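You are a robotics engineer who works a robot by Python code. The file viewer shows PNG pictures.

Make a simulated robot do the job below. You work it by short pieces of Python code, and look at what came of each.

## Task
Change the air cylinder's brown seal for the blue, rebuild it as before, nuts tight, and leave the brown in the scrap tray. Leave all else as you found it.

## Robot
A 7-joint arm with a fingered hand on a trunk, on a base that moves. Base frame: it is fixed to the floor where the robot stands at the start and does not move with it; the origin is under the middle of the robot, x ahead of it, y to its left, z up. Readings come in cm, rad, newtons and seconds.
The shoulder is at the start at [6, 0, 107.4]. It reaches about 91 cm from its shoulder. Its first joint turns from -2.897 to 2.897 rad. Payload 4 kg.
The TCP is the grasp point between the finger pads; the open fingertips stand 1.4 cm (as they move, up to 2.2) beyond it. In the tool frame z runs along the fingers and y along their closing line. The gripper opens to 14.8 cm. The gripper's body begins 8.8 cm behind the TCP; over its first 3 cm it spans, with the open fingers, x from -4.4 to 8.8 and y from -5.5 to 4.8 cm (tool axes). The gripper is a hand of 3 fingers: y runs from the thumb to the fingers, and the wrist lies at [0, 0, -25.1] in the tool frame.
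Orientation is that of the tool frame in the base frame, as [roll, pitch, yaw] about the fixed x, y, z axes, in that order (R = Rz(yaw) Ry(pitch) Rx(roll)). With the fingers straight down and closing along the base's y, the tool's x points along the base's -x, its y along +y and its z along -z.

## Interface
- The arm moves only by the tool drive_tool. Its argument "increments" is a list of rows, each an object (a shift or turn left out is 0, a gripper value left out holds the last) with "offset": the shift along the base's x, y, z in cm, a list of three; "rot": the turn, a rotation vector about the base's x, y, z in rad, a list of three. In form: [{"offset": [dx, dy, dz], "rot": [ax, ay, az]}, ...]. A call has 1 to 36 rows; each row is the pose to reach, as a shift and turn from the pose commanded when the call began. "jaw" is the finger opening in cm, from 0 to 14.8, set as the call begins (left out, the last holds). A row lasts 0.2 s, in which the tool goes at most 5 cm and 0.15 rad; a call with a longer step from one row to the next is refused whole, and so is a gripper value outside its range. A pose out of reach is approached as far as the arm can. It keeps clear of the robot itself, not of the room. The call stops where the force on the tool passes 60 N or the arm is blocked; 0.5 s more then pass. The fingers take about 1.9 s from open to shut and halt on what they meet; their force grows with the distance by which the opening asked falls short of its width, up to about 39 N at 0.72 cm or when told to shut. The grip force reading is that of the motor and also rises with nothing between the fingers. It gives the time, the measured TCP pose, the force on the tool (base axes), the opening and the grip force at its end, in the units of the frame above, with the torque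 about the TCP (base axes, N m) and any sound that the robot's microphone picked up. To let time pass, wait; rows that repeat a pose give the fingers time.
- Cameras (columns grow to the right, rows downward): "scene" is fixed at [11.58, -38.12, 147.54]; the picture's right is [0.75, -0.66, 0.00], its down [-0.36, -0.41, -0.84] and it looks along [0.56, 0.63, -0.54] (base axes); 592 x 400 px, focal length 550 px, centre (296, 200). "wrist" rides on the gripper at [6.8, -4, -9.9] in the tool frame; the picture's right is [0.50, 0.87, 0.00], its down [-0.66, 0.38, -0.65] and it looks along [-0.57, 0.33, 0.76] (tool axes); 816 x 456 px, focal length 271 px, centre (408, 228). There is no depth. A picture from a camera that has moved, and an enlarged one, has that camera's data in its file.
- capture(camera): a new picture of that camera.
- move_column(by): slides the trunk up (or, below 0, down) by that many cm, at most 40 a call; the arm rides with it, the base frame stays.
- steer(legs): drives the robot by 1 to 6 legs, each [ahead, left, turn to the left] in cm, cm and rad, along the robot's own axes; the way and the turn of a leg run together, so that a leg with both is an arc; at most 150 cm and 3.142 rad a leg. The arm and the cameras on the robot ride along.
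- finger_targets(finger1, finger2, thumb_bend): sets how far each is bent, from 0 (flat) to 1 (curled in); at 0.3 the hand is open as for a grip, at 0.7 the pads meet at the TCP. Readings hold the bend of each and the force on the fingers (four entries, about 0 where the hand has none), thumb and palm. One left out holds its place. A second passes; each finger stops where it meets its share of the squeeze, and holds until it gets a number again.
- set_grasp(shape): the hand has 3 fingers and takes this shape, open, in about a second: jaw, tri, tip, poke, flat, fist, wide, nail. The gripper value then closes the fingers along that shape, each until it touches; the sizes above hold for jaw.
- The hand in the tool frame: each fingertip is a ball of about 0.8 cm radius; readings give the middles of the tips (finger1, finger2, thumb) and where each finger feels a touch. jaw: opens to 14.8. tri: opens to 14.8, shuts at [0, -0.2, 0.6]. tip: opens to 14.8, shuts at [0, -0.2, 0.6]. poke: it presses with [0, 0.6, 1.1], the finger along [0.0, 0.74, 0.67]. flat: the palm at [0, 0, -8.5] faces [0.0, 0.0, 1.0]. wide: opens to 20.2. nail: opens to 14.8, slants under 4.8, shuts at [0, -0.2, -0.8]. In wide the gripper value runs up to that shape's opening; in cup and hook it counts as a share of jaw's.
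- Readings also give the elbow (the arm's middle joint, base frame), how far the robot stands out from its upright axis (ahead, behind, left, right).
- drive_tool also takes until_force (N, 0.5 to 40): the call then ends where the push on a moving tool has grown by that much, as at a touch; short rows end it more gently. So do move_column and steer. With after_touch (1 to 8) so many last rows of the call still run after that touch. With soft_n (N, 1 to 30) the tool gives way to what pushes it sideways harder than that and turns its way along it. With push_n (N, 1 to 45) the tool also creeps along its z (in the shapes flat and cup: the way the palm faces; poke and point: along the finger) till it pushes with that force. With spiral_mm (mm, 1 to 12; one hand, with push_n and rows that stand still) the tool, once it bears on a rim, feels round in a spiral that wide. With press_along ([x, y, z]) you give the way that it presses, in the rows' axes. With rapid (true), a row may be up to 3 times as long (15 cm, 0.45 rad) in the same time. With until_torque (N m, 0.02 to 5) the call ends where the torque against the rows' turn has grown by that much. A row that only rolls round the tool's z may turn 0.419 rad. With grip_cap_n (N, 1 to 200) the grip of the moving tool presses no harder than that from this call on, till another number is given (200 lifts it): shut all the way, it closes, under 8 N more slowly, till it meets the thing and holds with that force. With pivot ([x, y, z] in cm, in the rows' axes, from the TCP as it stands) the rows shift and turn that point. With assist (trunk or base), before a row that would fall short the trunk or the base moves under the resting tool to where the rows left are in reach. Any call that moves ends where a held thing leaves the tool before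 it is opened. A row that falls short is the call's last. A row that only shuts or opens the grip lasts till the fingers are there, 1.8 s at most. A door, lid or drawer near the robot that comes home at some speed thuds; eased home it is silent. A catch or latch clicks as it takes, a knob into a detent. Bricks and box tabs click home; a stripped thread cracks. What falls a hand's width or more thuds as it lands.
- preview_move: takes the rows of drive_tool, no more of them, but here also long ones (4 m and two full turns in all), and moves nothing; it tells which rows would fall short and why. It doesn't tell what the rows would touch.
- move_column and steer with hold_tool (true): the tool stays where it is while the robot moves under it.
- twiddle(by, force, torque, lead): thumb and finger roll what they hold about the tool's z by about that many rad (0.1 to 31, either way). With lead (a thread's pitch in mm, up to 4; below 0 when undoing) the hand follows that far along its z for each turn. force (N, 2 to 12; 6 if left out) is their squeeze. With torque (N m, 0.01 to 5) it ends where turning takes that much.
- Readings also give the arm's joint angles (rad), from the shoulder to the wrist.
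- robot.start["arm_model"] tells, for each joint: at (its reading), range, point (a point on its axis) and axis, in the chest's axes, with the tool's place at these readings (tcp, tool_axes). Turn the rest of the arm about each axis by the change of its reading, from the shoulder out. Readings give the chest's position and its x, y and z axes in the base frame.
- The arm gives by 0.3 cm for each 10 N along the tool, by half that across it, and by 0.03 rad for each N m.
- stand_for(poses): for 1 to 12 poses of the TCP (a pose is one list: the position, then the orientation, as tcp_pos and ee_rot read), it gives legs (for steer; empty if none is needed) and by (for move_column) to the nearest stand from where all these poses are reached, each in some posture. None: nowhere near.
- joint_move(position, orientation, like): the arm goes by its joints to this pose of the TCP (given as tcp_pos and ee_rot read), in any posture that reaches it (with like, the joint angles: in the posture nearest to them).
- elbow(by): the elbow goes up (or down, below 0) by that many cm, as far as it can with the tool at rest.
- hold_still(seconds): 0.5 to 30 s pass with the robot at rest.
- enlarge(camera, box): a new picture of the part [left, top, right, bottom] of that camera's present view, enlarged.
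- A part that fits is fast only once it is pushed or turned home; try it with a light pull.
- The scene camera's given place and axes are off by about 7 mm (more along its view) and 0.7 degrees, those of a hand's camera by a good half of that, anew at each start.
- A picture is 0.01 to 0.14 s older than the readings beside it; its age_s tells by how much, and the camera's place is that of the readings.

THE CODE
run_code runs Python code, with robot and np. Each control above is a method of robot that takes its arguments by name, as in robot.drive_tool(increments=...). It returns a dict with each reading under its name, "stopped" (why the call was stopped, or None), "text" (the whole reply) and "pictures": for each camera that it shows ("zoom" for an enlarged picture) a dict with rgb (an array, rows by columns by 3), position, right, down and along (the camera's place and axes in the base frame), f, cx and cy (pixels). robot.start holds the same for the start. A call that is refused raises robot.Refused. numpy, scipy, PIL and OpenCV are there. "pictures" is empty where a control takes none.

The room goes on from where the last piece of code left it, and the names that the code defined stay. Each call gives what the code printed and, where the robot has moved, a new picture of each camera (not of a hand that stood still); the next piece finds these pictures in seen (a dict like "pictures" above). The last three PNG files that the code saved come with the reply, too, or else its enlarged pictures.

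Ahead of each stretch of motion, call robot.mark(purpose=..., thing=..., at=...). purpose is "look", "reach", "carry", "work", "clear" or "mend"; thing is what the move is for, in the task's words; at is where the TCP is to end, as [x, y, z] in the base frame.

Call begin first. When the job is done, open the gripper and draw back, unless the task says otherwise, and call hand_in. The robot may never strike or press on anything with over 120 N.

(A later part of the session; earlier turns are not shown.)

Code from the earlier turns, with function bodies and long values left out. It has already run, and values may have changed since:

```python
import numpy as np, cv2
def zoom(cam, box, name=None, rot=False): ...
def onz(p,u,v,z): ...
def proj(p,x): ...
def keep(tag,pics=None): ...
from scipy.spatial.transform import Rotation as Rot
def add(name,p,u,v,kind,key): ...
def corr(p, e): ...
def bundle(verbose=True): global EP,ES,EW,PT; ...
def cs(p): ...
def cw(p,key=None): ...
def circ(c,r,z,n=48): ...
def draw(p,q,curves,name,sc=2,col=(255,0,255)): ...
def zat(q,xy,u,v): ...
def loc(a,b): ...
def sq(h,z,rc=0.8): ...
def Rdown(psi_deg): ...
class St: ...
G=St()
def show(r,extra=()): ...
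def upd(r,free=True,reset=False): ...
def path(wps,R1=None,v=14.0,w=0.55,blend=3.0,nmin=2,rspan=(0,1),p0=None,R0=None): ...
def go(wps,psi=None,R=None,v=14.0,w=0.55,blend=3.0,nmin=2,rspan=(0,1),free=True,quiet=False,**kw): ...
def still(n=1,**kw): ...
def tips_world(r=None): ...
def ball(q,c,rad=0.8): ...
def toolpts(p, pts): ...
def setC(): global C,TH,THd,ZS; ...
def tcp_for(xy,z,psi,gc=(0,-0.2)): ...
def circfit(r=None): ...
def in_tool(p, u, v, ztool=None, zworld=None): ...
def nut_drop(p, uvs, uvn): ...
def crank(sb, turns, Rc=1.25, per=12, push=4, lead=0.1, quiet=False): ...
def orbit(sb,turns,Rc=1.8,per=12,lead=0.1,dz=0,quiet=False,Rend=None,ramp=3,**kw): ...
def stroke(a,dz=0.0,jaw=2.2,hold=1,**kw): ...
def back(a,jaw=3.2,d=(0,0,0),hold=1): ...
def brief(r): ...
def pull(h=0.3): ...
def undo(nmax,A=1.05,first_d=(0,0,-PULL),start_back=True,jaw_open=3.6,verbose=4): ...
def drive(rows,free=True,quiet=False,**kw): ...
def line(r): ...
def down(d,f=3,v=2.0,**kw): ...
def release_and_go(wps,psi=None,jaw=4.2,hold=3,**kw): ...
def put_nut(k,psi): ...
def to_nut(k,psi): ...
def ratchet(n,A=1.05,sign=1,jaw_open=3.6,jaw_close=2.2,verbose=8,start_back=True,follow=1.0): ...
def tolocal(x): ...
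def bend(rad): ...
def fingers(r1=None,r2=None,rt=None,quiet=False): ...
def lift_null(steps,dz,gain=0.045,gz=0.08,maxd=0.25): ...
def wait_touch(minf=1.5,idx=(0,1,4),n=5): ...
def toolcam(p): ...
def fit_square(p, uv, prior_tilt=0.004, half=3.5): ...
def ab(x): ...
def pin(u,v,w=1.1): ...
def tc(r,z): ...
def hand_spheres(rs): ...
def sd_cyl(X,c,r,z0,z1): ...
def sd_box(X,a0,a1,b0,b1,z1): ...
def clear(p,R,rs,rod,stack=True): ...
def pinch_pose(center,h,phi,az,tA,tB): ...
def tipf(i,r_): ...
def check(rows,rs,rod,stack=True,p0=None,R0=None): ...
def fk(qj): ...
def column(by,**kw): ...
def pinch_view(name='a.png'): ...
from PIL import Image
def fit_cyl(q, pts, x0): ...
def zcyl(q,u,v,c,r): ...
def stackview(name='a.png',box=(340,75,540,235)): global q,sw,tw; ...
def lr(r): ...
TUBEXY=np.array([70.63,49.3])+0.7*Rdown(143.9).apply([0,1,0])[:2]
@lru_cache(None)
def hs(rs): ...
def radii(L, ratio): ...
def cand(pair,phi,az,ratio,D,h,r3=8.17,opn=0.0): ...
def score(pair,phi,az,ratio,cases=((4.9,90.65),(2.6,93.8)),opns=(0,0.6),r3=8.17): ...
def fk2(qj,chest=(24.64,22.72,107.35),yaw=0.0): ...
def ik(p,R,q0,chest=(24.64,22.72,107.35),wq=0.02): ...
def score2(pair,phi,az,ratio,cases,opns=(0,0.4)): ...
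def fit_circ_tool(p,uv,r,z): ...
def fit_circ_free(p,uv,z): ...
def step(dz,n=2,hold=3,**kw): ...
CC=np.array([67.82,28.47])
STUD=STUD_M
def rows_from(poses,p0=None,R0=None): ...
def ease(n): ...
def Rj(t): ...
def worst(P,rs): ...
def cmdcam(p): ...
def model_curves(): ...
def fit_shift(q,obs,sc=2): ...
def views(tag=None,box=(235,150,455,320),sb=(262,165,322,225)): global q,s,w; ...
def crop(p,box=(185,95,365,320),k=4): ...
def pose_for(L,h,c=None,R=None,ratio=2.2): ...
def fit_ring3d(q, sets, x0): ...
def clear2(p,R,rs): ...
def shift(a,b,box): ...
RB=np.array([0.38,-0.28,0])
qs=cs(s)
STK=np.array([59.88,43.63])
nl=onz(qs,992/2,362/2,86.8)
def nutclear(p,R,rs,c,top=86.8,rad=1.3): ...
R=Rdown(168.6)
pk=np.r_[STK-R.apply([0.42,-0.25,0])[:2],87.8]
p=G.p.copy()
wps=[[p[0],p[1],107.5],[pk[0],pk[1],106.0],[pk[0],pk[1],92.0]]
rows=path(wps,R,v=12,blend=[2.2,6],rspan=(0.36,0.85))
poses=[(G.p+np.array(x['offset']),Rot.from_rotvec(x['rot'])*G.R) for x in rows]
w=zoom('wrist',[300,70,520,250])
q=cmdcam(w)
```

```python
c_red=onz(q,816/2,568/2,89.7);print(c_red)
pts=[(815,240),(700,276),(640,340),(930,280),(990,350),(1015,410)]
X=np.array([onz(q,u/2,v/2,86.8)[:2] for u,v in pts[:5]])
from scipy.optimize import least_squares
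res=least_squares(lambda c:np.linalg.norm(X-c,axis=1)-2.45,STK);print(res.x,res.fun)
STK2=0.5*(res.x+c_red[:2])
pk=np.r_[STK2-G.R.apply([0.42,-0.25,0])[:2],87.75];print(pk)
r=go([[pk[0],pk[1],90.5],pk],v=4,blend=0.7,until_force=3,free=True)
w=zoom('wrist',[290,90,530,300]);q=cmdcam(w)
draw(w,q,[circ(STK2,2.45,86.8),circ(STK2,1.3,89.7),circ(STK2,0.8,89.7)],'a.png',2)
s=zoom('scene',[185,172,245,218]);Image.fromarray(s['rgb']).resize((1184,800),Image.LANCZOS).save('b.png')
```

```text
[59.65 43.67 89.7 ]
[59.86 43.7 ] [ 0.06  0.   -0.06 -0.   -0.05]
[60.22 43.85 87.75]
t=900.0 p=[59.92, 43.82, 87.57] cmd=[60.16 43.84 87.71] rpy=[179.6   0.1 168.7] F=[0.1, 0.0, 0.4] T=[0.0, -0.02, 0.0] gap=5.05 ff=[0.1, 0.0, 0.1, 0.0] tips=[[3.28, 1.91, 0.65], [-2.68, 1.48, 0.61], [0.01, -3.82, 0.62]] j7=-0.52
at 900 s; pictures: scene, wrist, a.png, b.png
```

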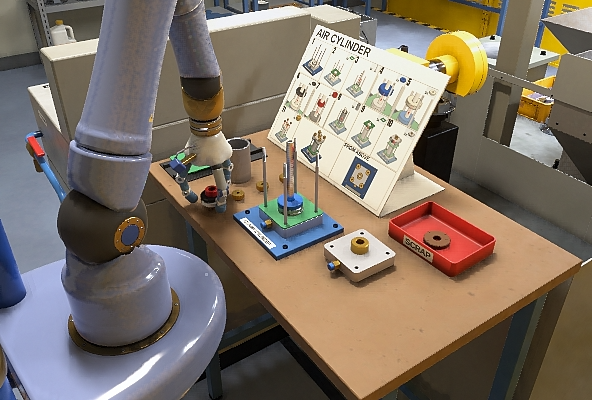

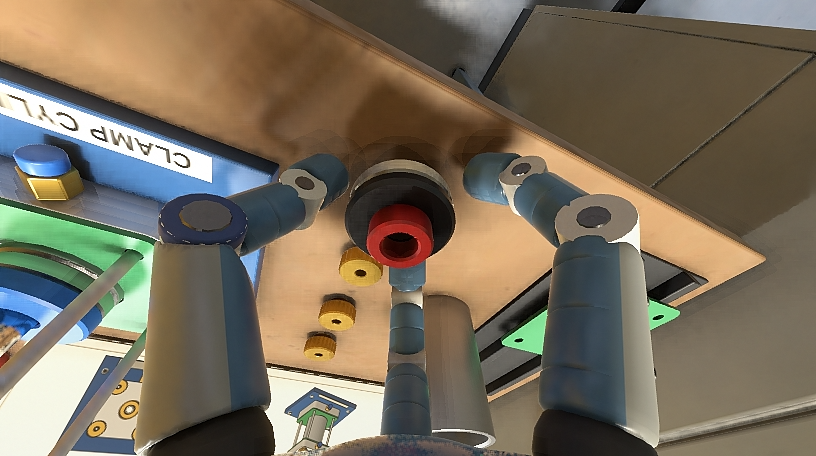

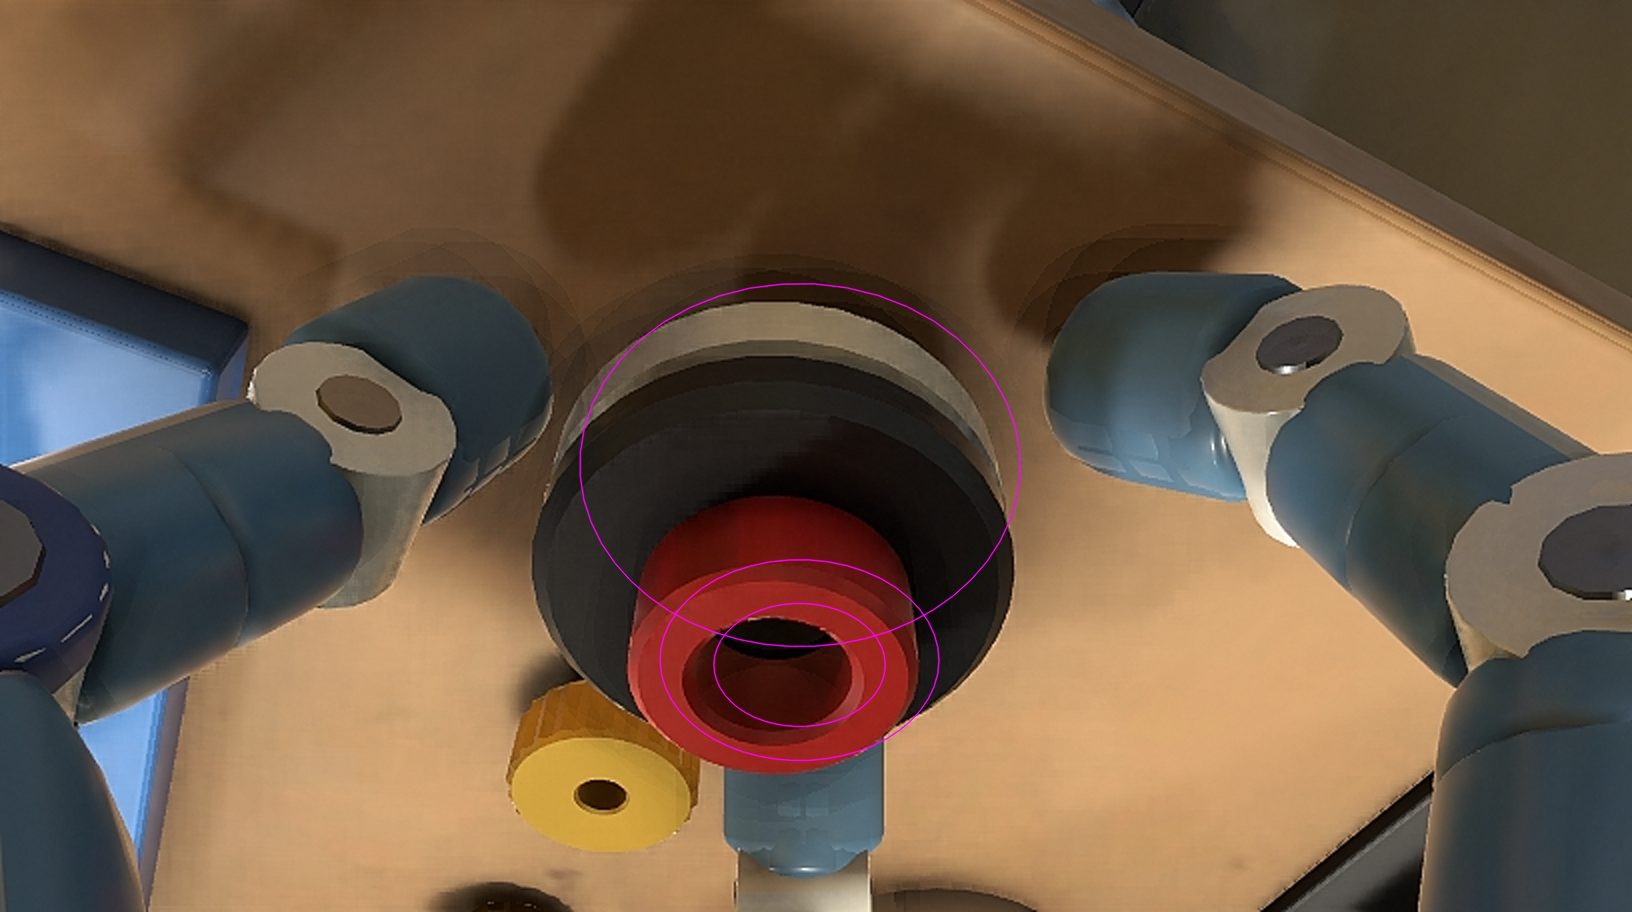

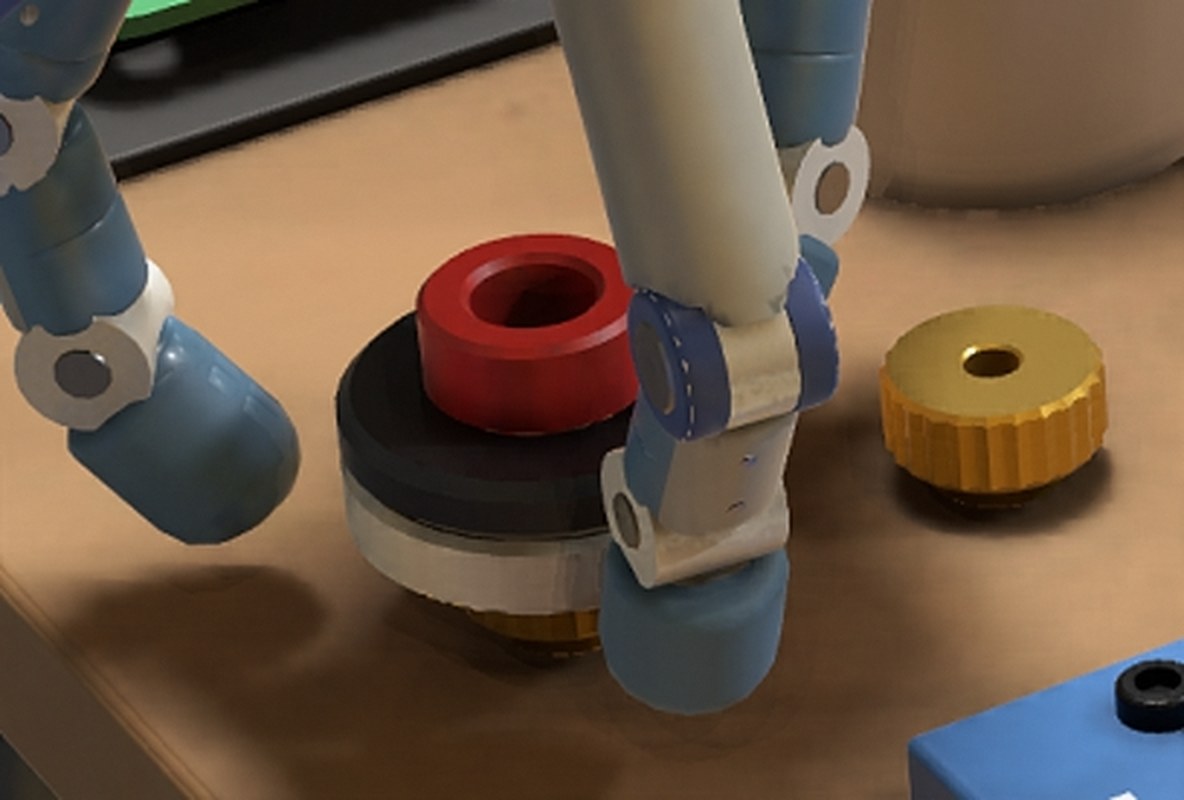

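```python
w=zoom('wrist',[290,90,530,300]);Image.fromarray(w['rgb']).resize((1632,912),Image.LANCZOS).save('a.png')
for zt in (0.7,0.9,1.1):
    pts=[(780,302),(660,330),(590,400),(900,332),(970,400),(558,470),(998,470)]
    X=np.array([in_tool(w,u/2,v/2,zt)[:2] for u,v in pts[:5]])
    res=least_squares(lambda c:np.linalg.norm(X-c[:2],axis=1)-2.45,[0,0]);print(zt,res.x,res.fun)
    print('  red',in_tool(w,773/2,674/2,zt-2.95), 'red r',np.linalg.norm(in_tool(w,917/2,660/2,zt-2.8)-in_tool(w,629/2,660/2,zt-2.8))/2)
print(RB, G.last['tcp_pos'])
```

```text
0.7 [ 0.16 -0.35] [ 0.02  0.02 -0.05  0.02 -0.05]
  red [ 0.39 -0.52 -2.25] red r 1.3190858641210343
0.9 [ 0.08 -0.31] [ 0.01  0.02 -0.04  0.01 -0.03]
  red [ 0.22 -0.43 -2.05] red r 1.3529027782038918
1.1 [-0.   -0.27] [ 0.    0.01 -0.02  0.01 -0.02]
  red [ 0.05 -0.34 -1.85] red r 1.3867196922867502
[ 0.38 -0.28  0.  ] [59.92, 43.82, 87.57]
at 900 s; pictures: a.png
```

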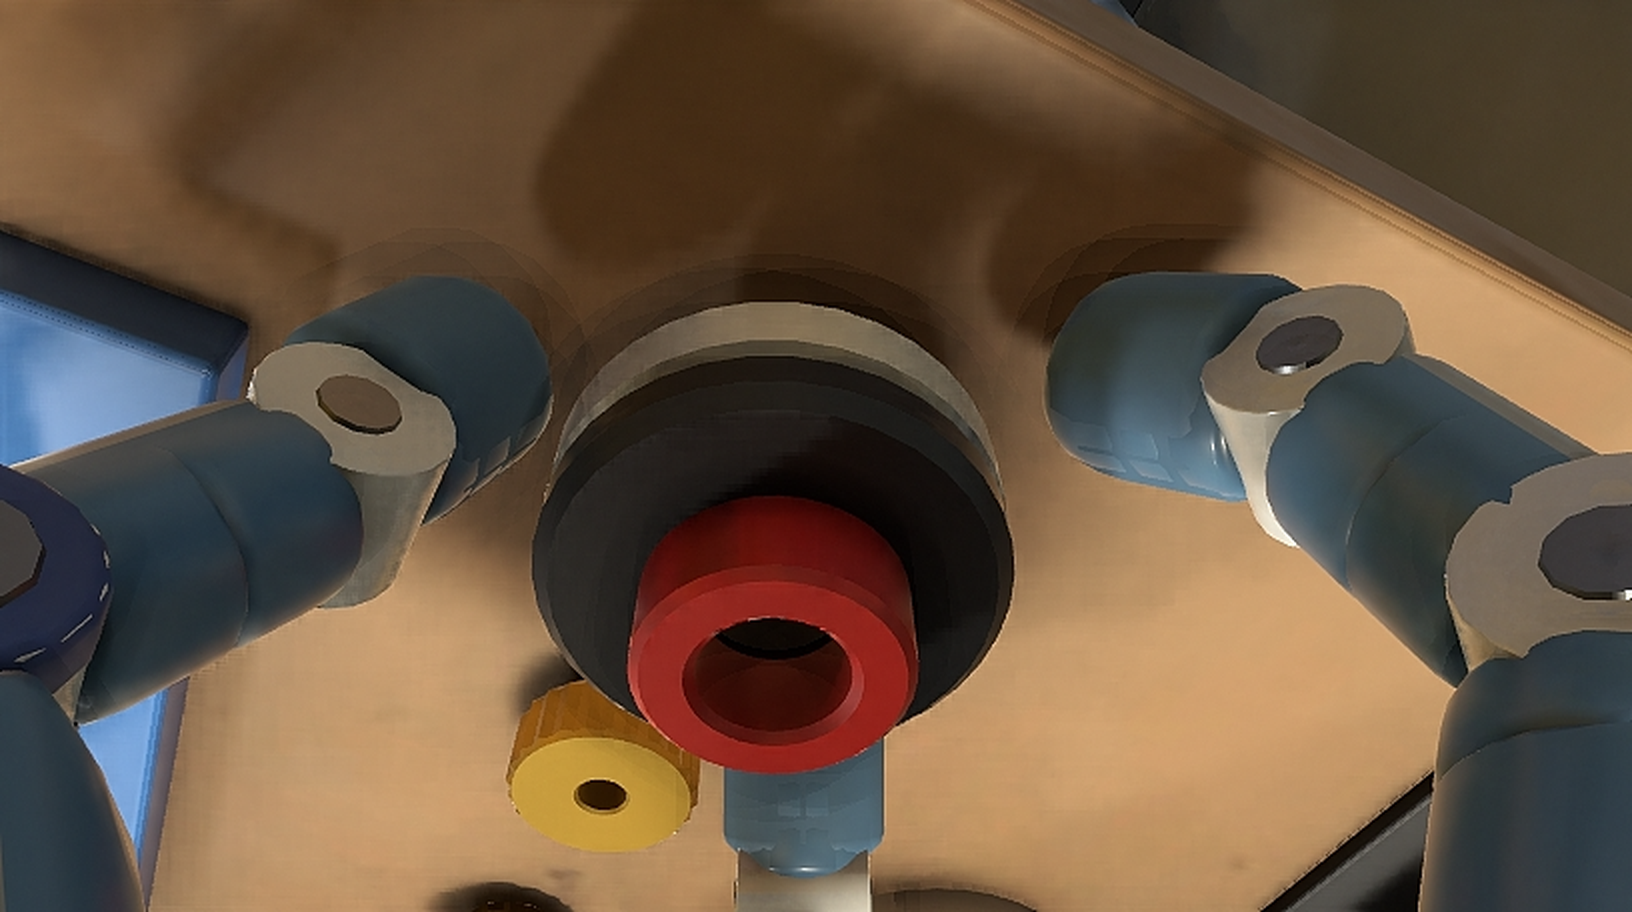

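```python
d=G.R.apply([-0.17,-0.15,0])+[0,0,0.27]
r=drive([dict(offset=[float(x) for x in d])]*2,free=True,grip_cap_n=10)
w=zoom('wrist',[290,90,530,300]);Image.fromarray(w['rgb']).resize((1632,912),Image.LANCZOS).save('a.png')
s=zoom('scene',[185,172,245,218]);qs=cs(s)
T=np.array(G.last['fingertips'])
draw(s,qs,[ball(qs,G.p+G.R.apply(t),0.8) for t in T]+[circ(STK,2.45,86.85)],'b.png',2)
```

```text
t=900.5 p=[60.11, 43.65, 87.98] cmd=[60.26 43.66 87.98] rpy=[179.6   0.1 168.7] F=[-0.1, 0.3, -0.2] T=[0.01, 0.03, 0.02] gap=5.05 ff=[0.1, 0.0, 0.1, 0.0] tips=[[3.28, 1.91, 0.65], [-2.68, 1.48, 0.61], [0.01, -3.82, 0.62]] j7=-0.536
at 901 s; pictures: scene, wrist, a.png, b.png
```

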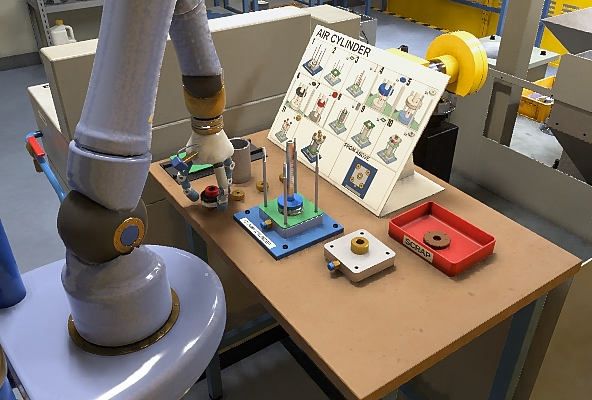

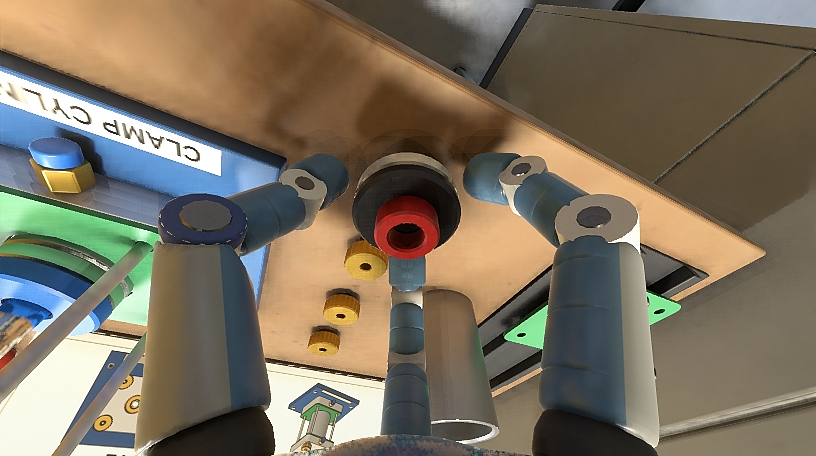

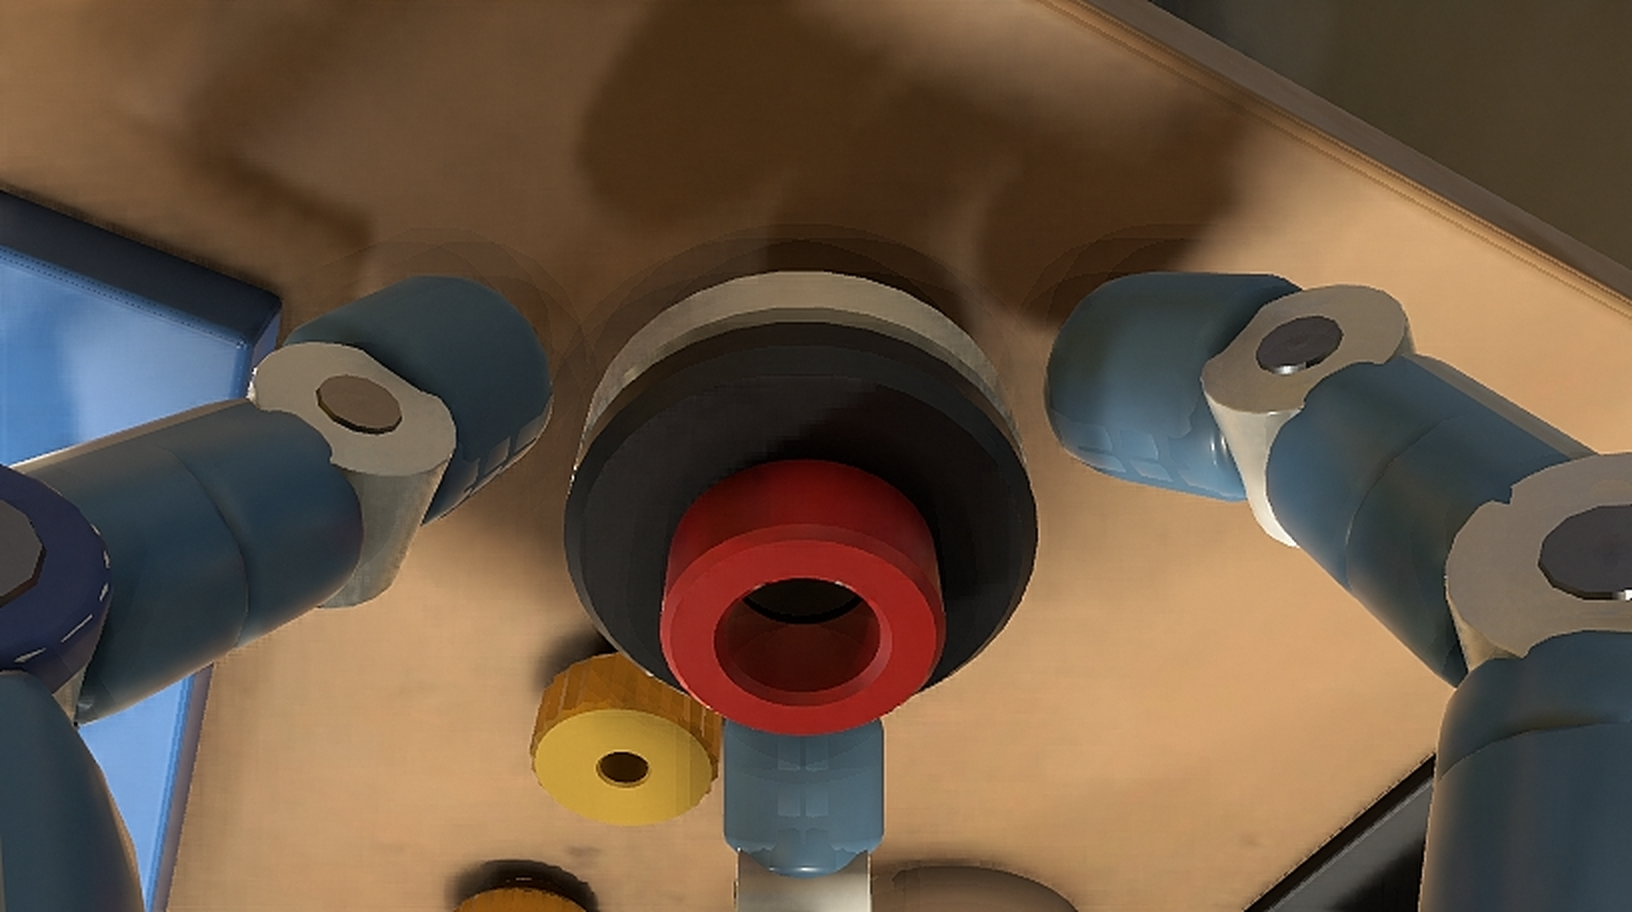

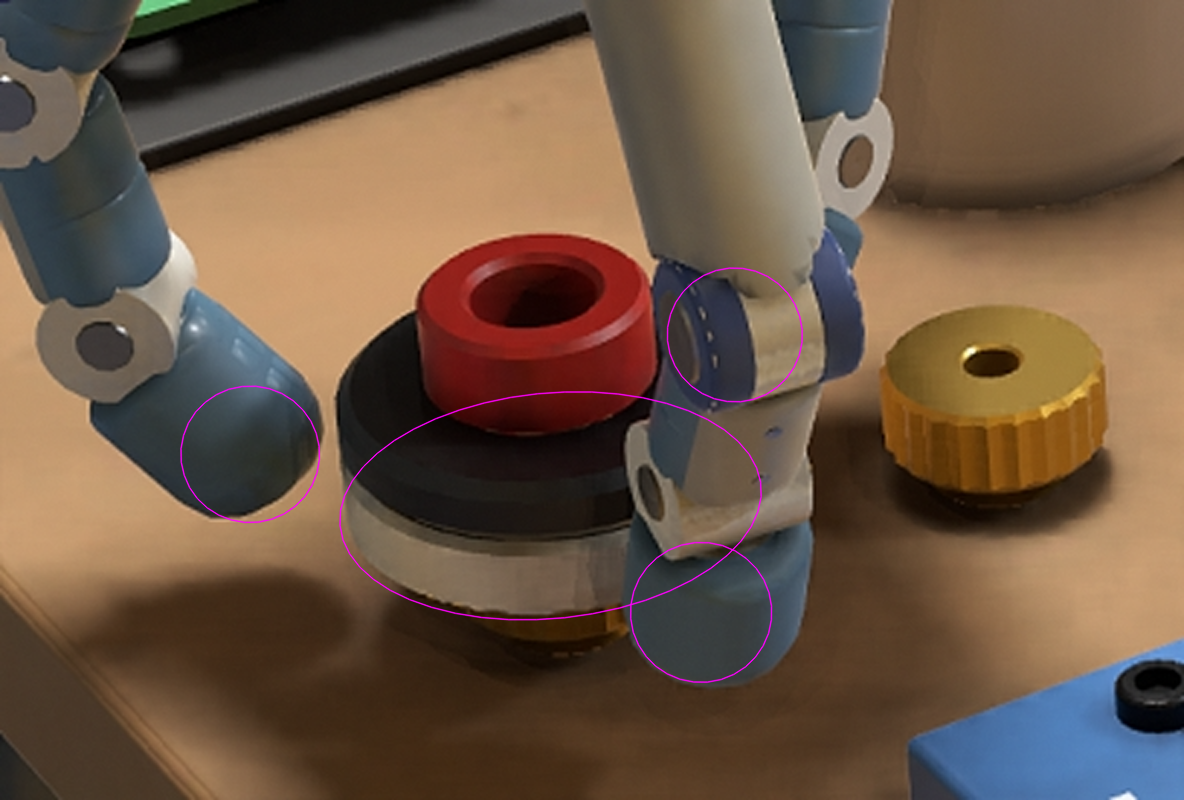

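```python
r=drive([dict(offset=[0,0,-0.15])],free=False,quiet=True)
r=fingers(3.15,2.35,3.15)
print(wait_touch())
w=zoom('wrist',[290,90,530,300]);Image.fromarray(w['rgb']).resize((1632,912),Image.LANCZOS).save('a.png')
s=zoom('scene',[185,172,245,218]);Image.fromarray(s['rgb']).resize((1184,800),Image.LANCZOS).save('b.png')
```

```text
t=902.2 p=[60.33, 43.63, 87.97] cmd=[60.26 43.66 87.83] rpy=[179.6   0.1 168.7] F=[0.0, 0.4, 1.3] T=[0.05, 0.03, 0.0] gap=4.11 ff=[2.9, 2.4, 2.8, 0.1] tips=[[2.78, 1.51, 0.72], [-2.2, 1.23, 0.69], [0.01, -3.27, 0.73]] j7=-0.538 mean force=[-0.41, 0.22, 0.57] touch=[[2.26, 1.24, 0.79], [-1.64, 0.92, 0.7], [0.05, -2.65, 0.68]] 4.3 [0.56, 0.6, 0.58]
True
at 902 s; pictures: scene, wrist, a.png, b.png
```

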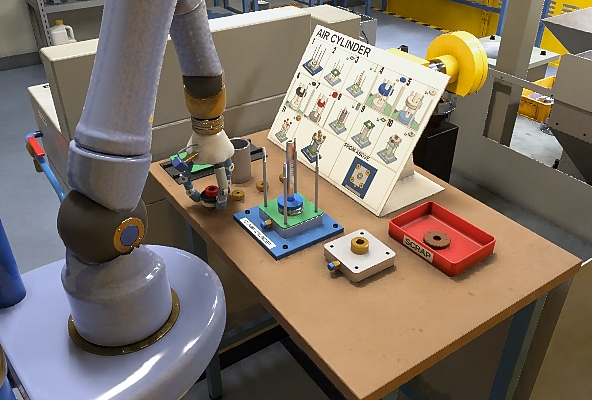

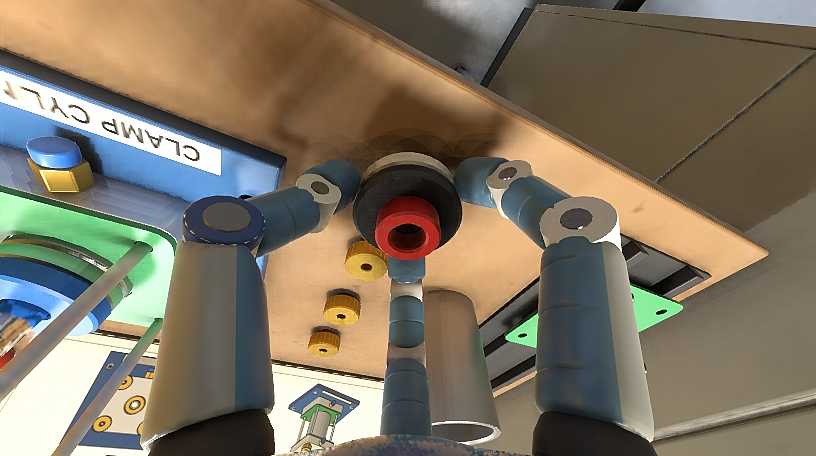

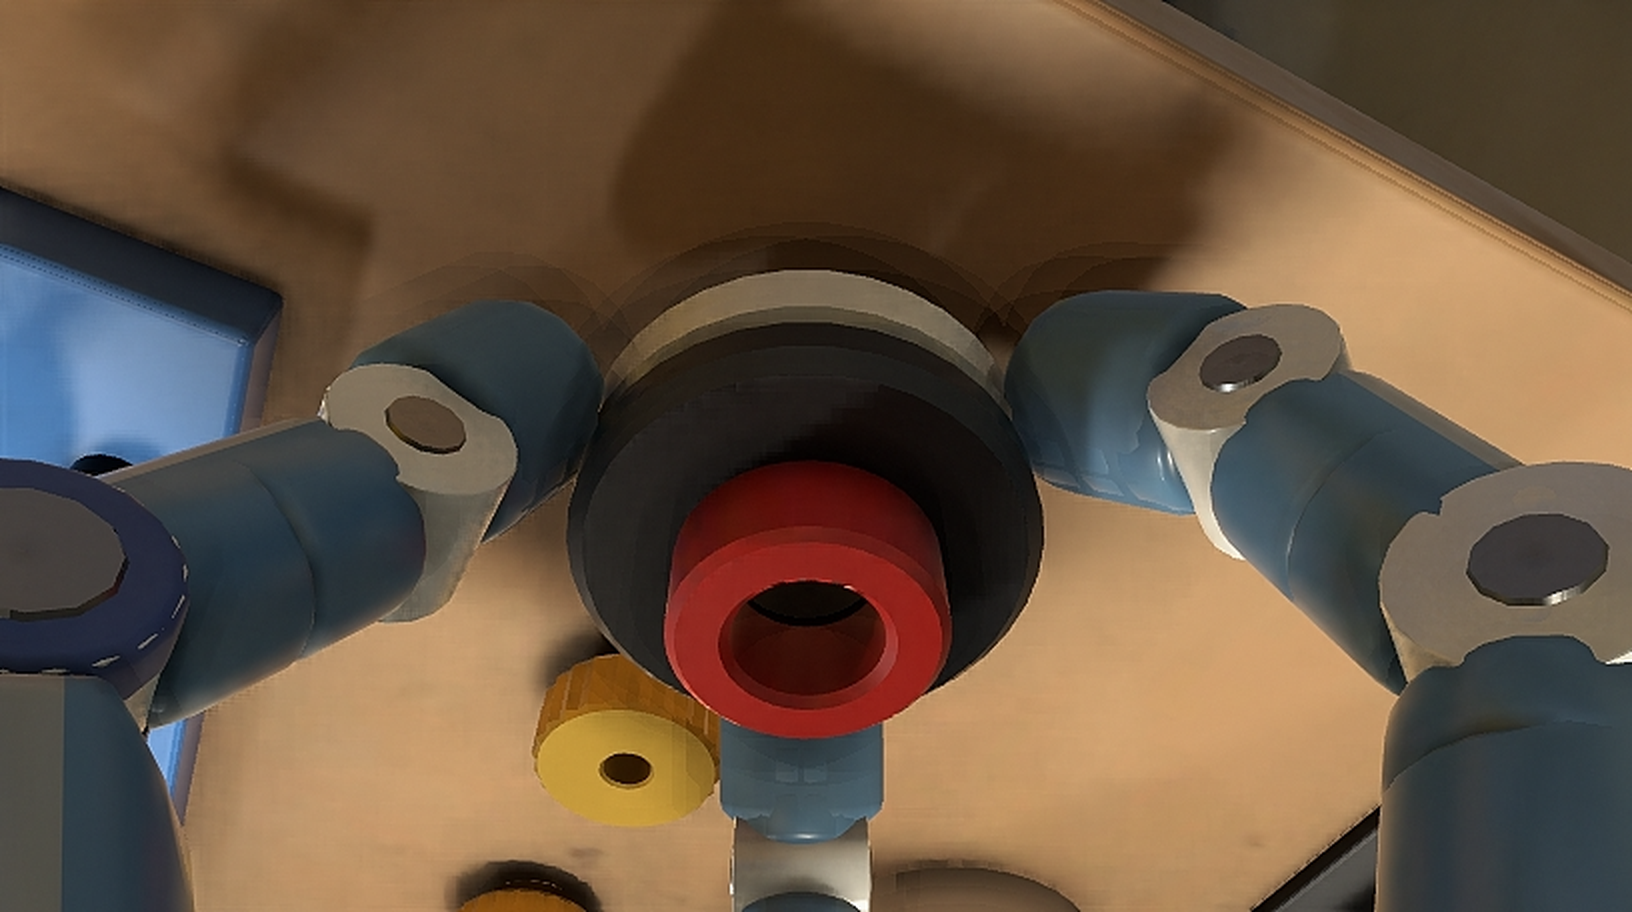

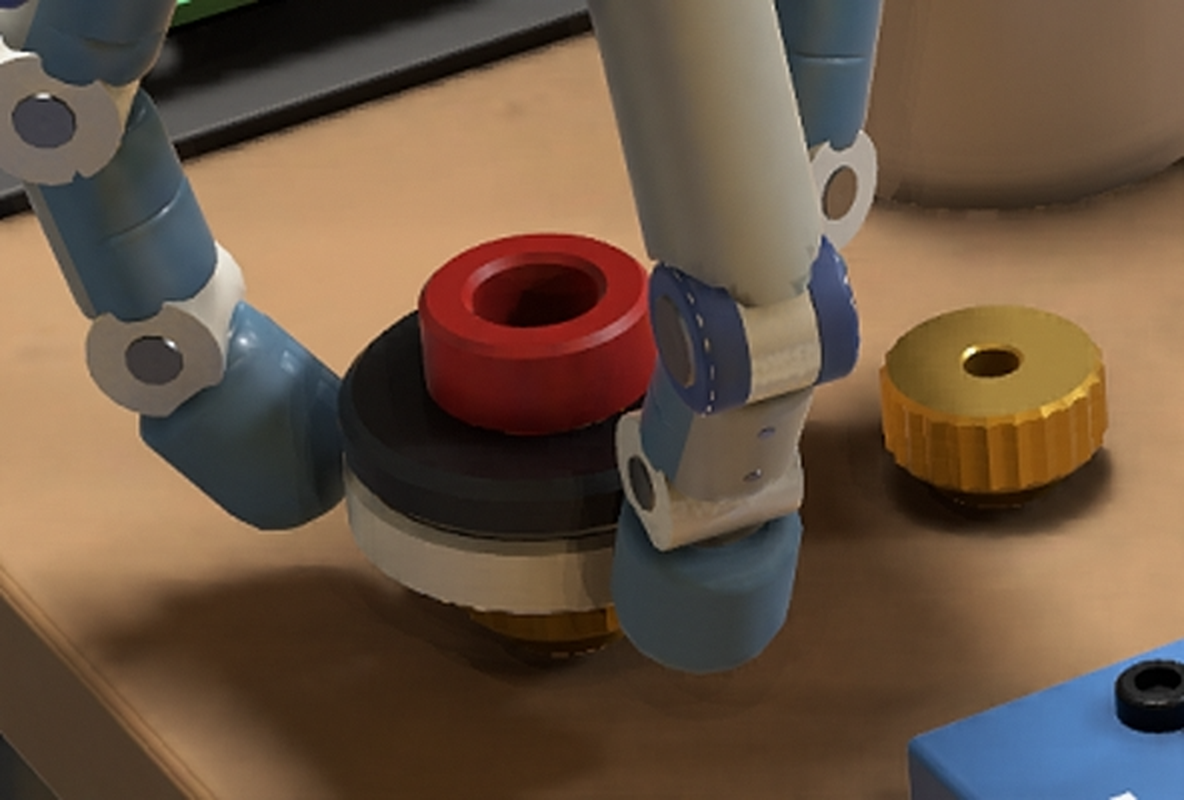

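```python
robot.mark(purpose='carry',thing='cream ring, black ring and red sleeve',at=[68.3,28.5,95.4])
w0=w
r=go([G.p+[0,0,2.5]],v=2.5,free=False)
w=zoom('wrist',[290,90,530,300]);Image.fromarray(w['rgb']).resize((1632,912),Image.LANCZOS).save('a.png')
s=zoom('scene',[185,165,245,215]);Image.fromarray(s['rgb']).resize((1184,800),Image.LANCZOS).save('b.png')
```

```text
t=903.6 p=[60.33, 43.73, 90.38] cmd=[60.26 43.66 90.33] rpy=[179.6   0.1 168.7] F=[-0.3, 0.1, -1.0] T=[0.01, 0.0, 0.02] gap=4.09 ff=[3.2, 2.6, 3.1, 0.0] tips=[[2.93, 1.65, 0.71], [-2.2, 1.23, 0.69], [-0.02, -3.22, 0.65]] j7=-0.571 touch=[[2.3, 1.28, 0.69], [-1.62, 1.01, 0.68], [-0.04, -2.59, 0.77]]
at 904 s; pictures: scene, wrist, a.png, b.png
```

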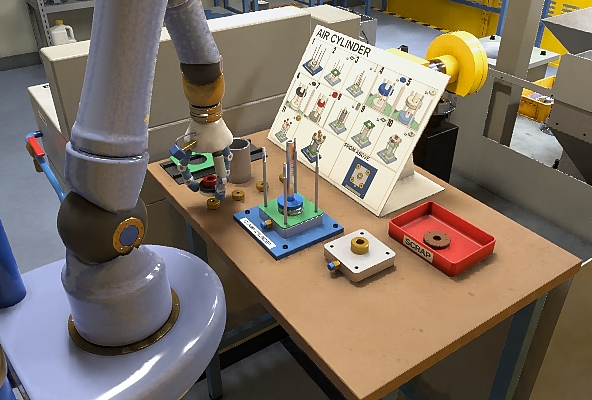

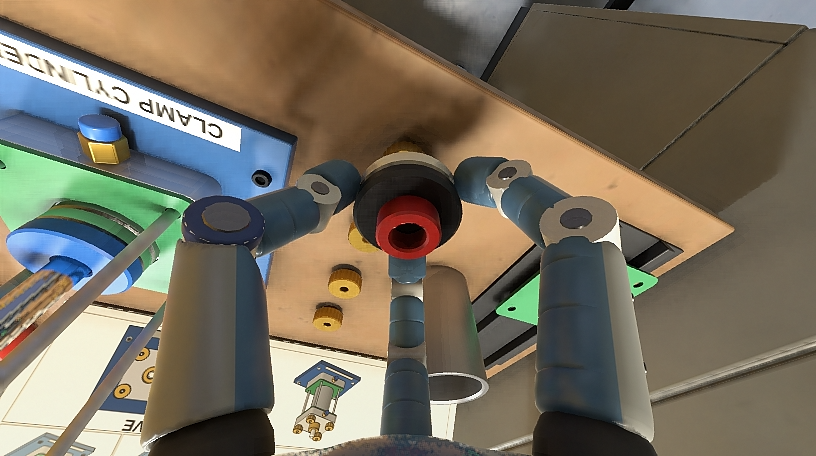

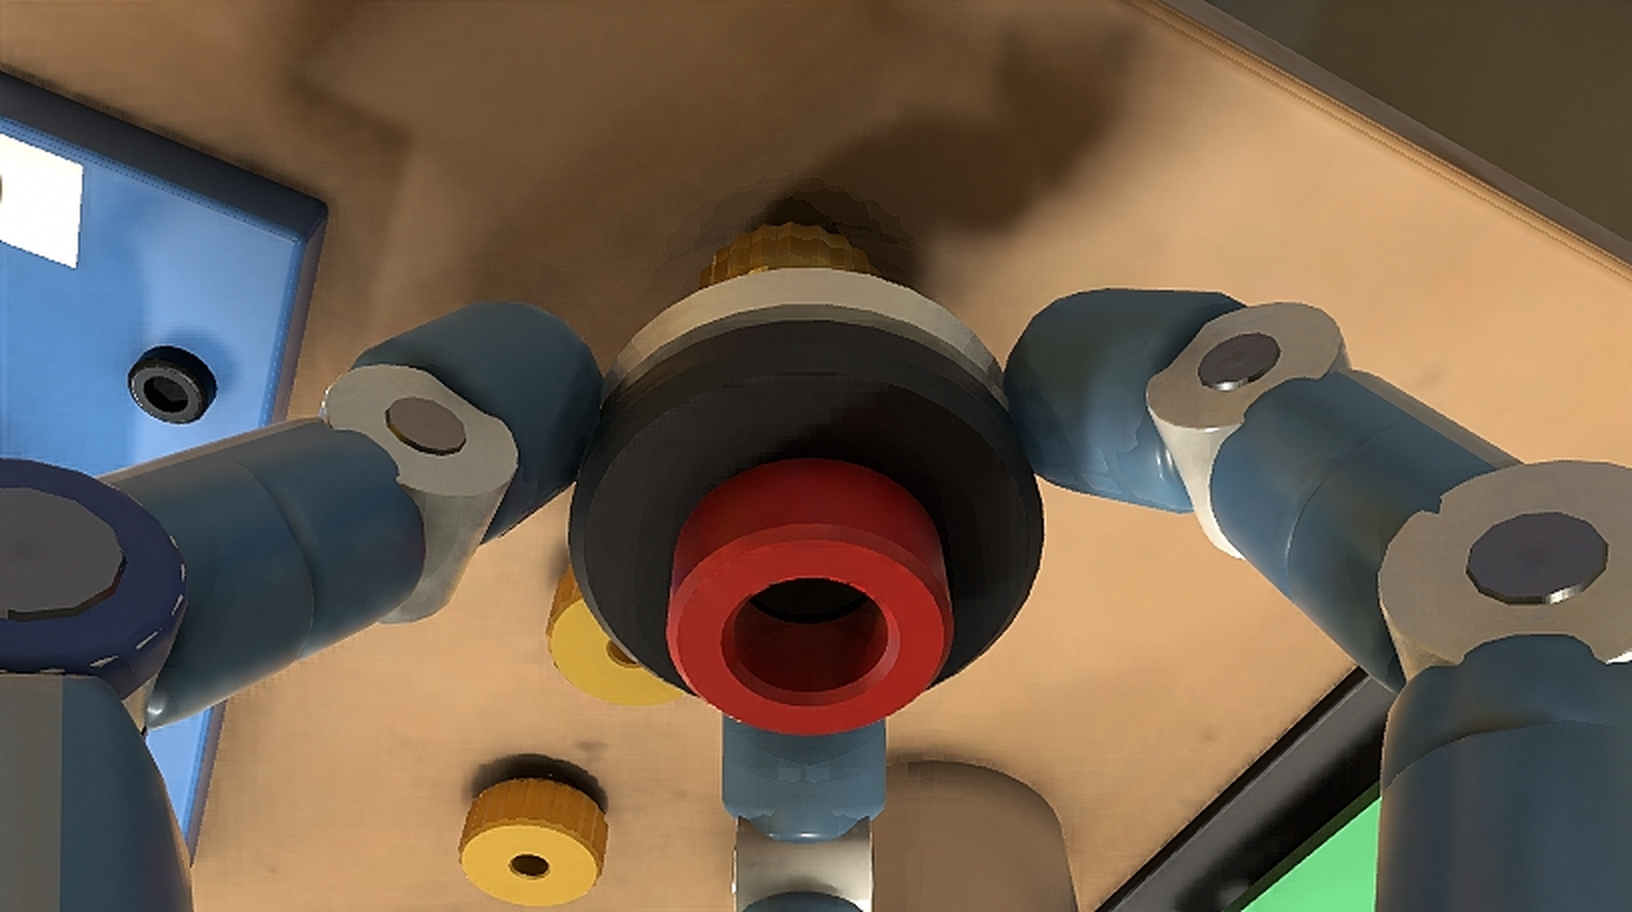

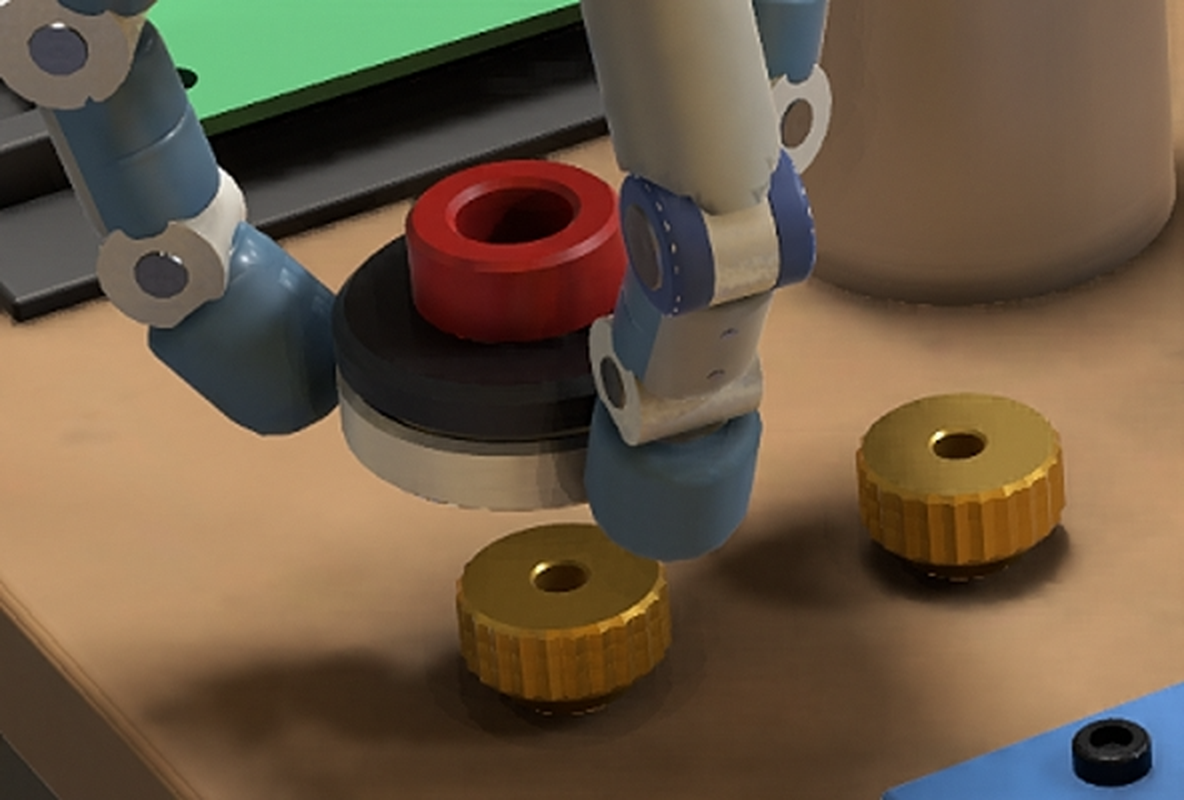

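```python
zt=1.05
pts=[(806,268),(700,291),(620,360),(910,289),(985,350)]
X=np.array([in_tool(w,u/2,v/2,zt)[:2] for u,v in pts])
res=least_squares(lambda c:np.linalg.norm(X-c[:2],axis=1)-2.45,[0,0]);print(res.x,res.fun)
cr=in_tool(w,811/2,636/2,zt-2.95);print('red',cr,'r',np.linalg.norm(in_tool(w,953/2,622/2,zt-2.8)-in_tool(w,668/2,622/2,zt-2.8))/2)
tp=np.array(G.last['touch']);res2=least_squares(lambda c:np.linalg.norm(tp[:,:2]-c[:2],axis=1)-c[2],[0,0,2.3]);print('touch fit',res2.x)
RS=np.r_[0.5*(res.x+cr[:2]),0];print(RS)
R=Rdown(143.6);tg=np.r_[CC-R.apply(RS)[:2],105.6];print(tg)
```

```text
[ 0.47 -0.21] [ 0.01  0.01 -0.03  0.02 -0.03]
red [ 0.69 -0.29 -1.9 ] r 1.3254310653152117
touch fit [ 0.44 -0.23  2.4 ]
[ 0.58 -0.25  0.  ]
[ 68.44  28.33 105.6 ]
at 904 s; pictures: none, as the robot has not moved
```

```python
RS=np.array([0.52,-0.23,0]);tg=np.r_[CC-R.apply(RS)[:2],105.5];print(tg)
p=G.p.copy()
r=go([[p[0],p[1],106.5],[tg[0],tg[1],106.5],tg],R=R,v=8,blend=[6,1.0],rspan=(0.1,0.85))
r=still(2,quiet=True)
w=zoom('wrist',[290,90,530,300]);q=cmdcam(w)
draw(w,q,[circ(STUD[k],0.17,101.72,16) for k in STUD]+[circ(CC,0.45,103.5),circ(CC,0.81,G.p[2]-1.05+3.0),circ(CC,2.45,G.p[2]-1.05)],'a.png',2)
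s=zoom('scene',[255,100,345,170]);Image.fromarray(s['rgb']).resize((1184,800),Image.LANCZOS).save('b.png');print(G.p)
```

```text
[ 68.38  28.35 105.5 ]
t=908.1 p=[68.34, 28.22, 105.5] cmd=[ 68.37  28.33 105.5 ] rpy=[-179.8    0.2  143.6] F=[0.3, -0.2, -0.7] T=[0.01, -0.02, 0.02] gap=4.08 ff=[3.0, 2.6, 2.9, 0.0] tips=[[2.93, 1.65, 0.71], [-2.2, 1.23, 0.69], [-0.02, -3.22, 0.65]] j7=-0.759 touch=[[2.28, 1.33, 0.67], [-1.63, 1.01, 0.71], [0.07, -2.62, 0.65]]
[ 68.35  28.33 105.48]
at 909 s; pictures: scene, wrist, a.png, b.png
```

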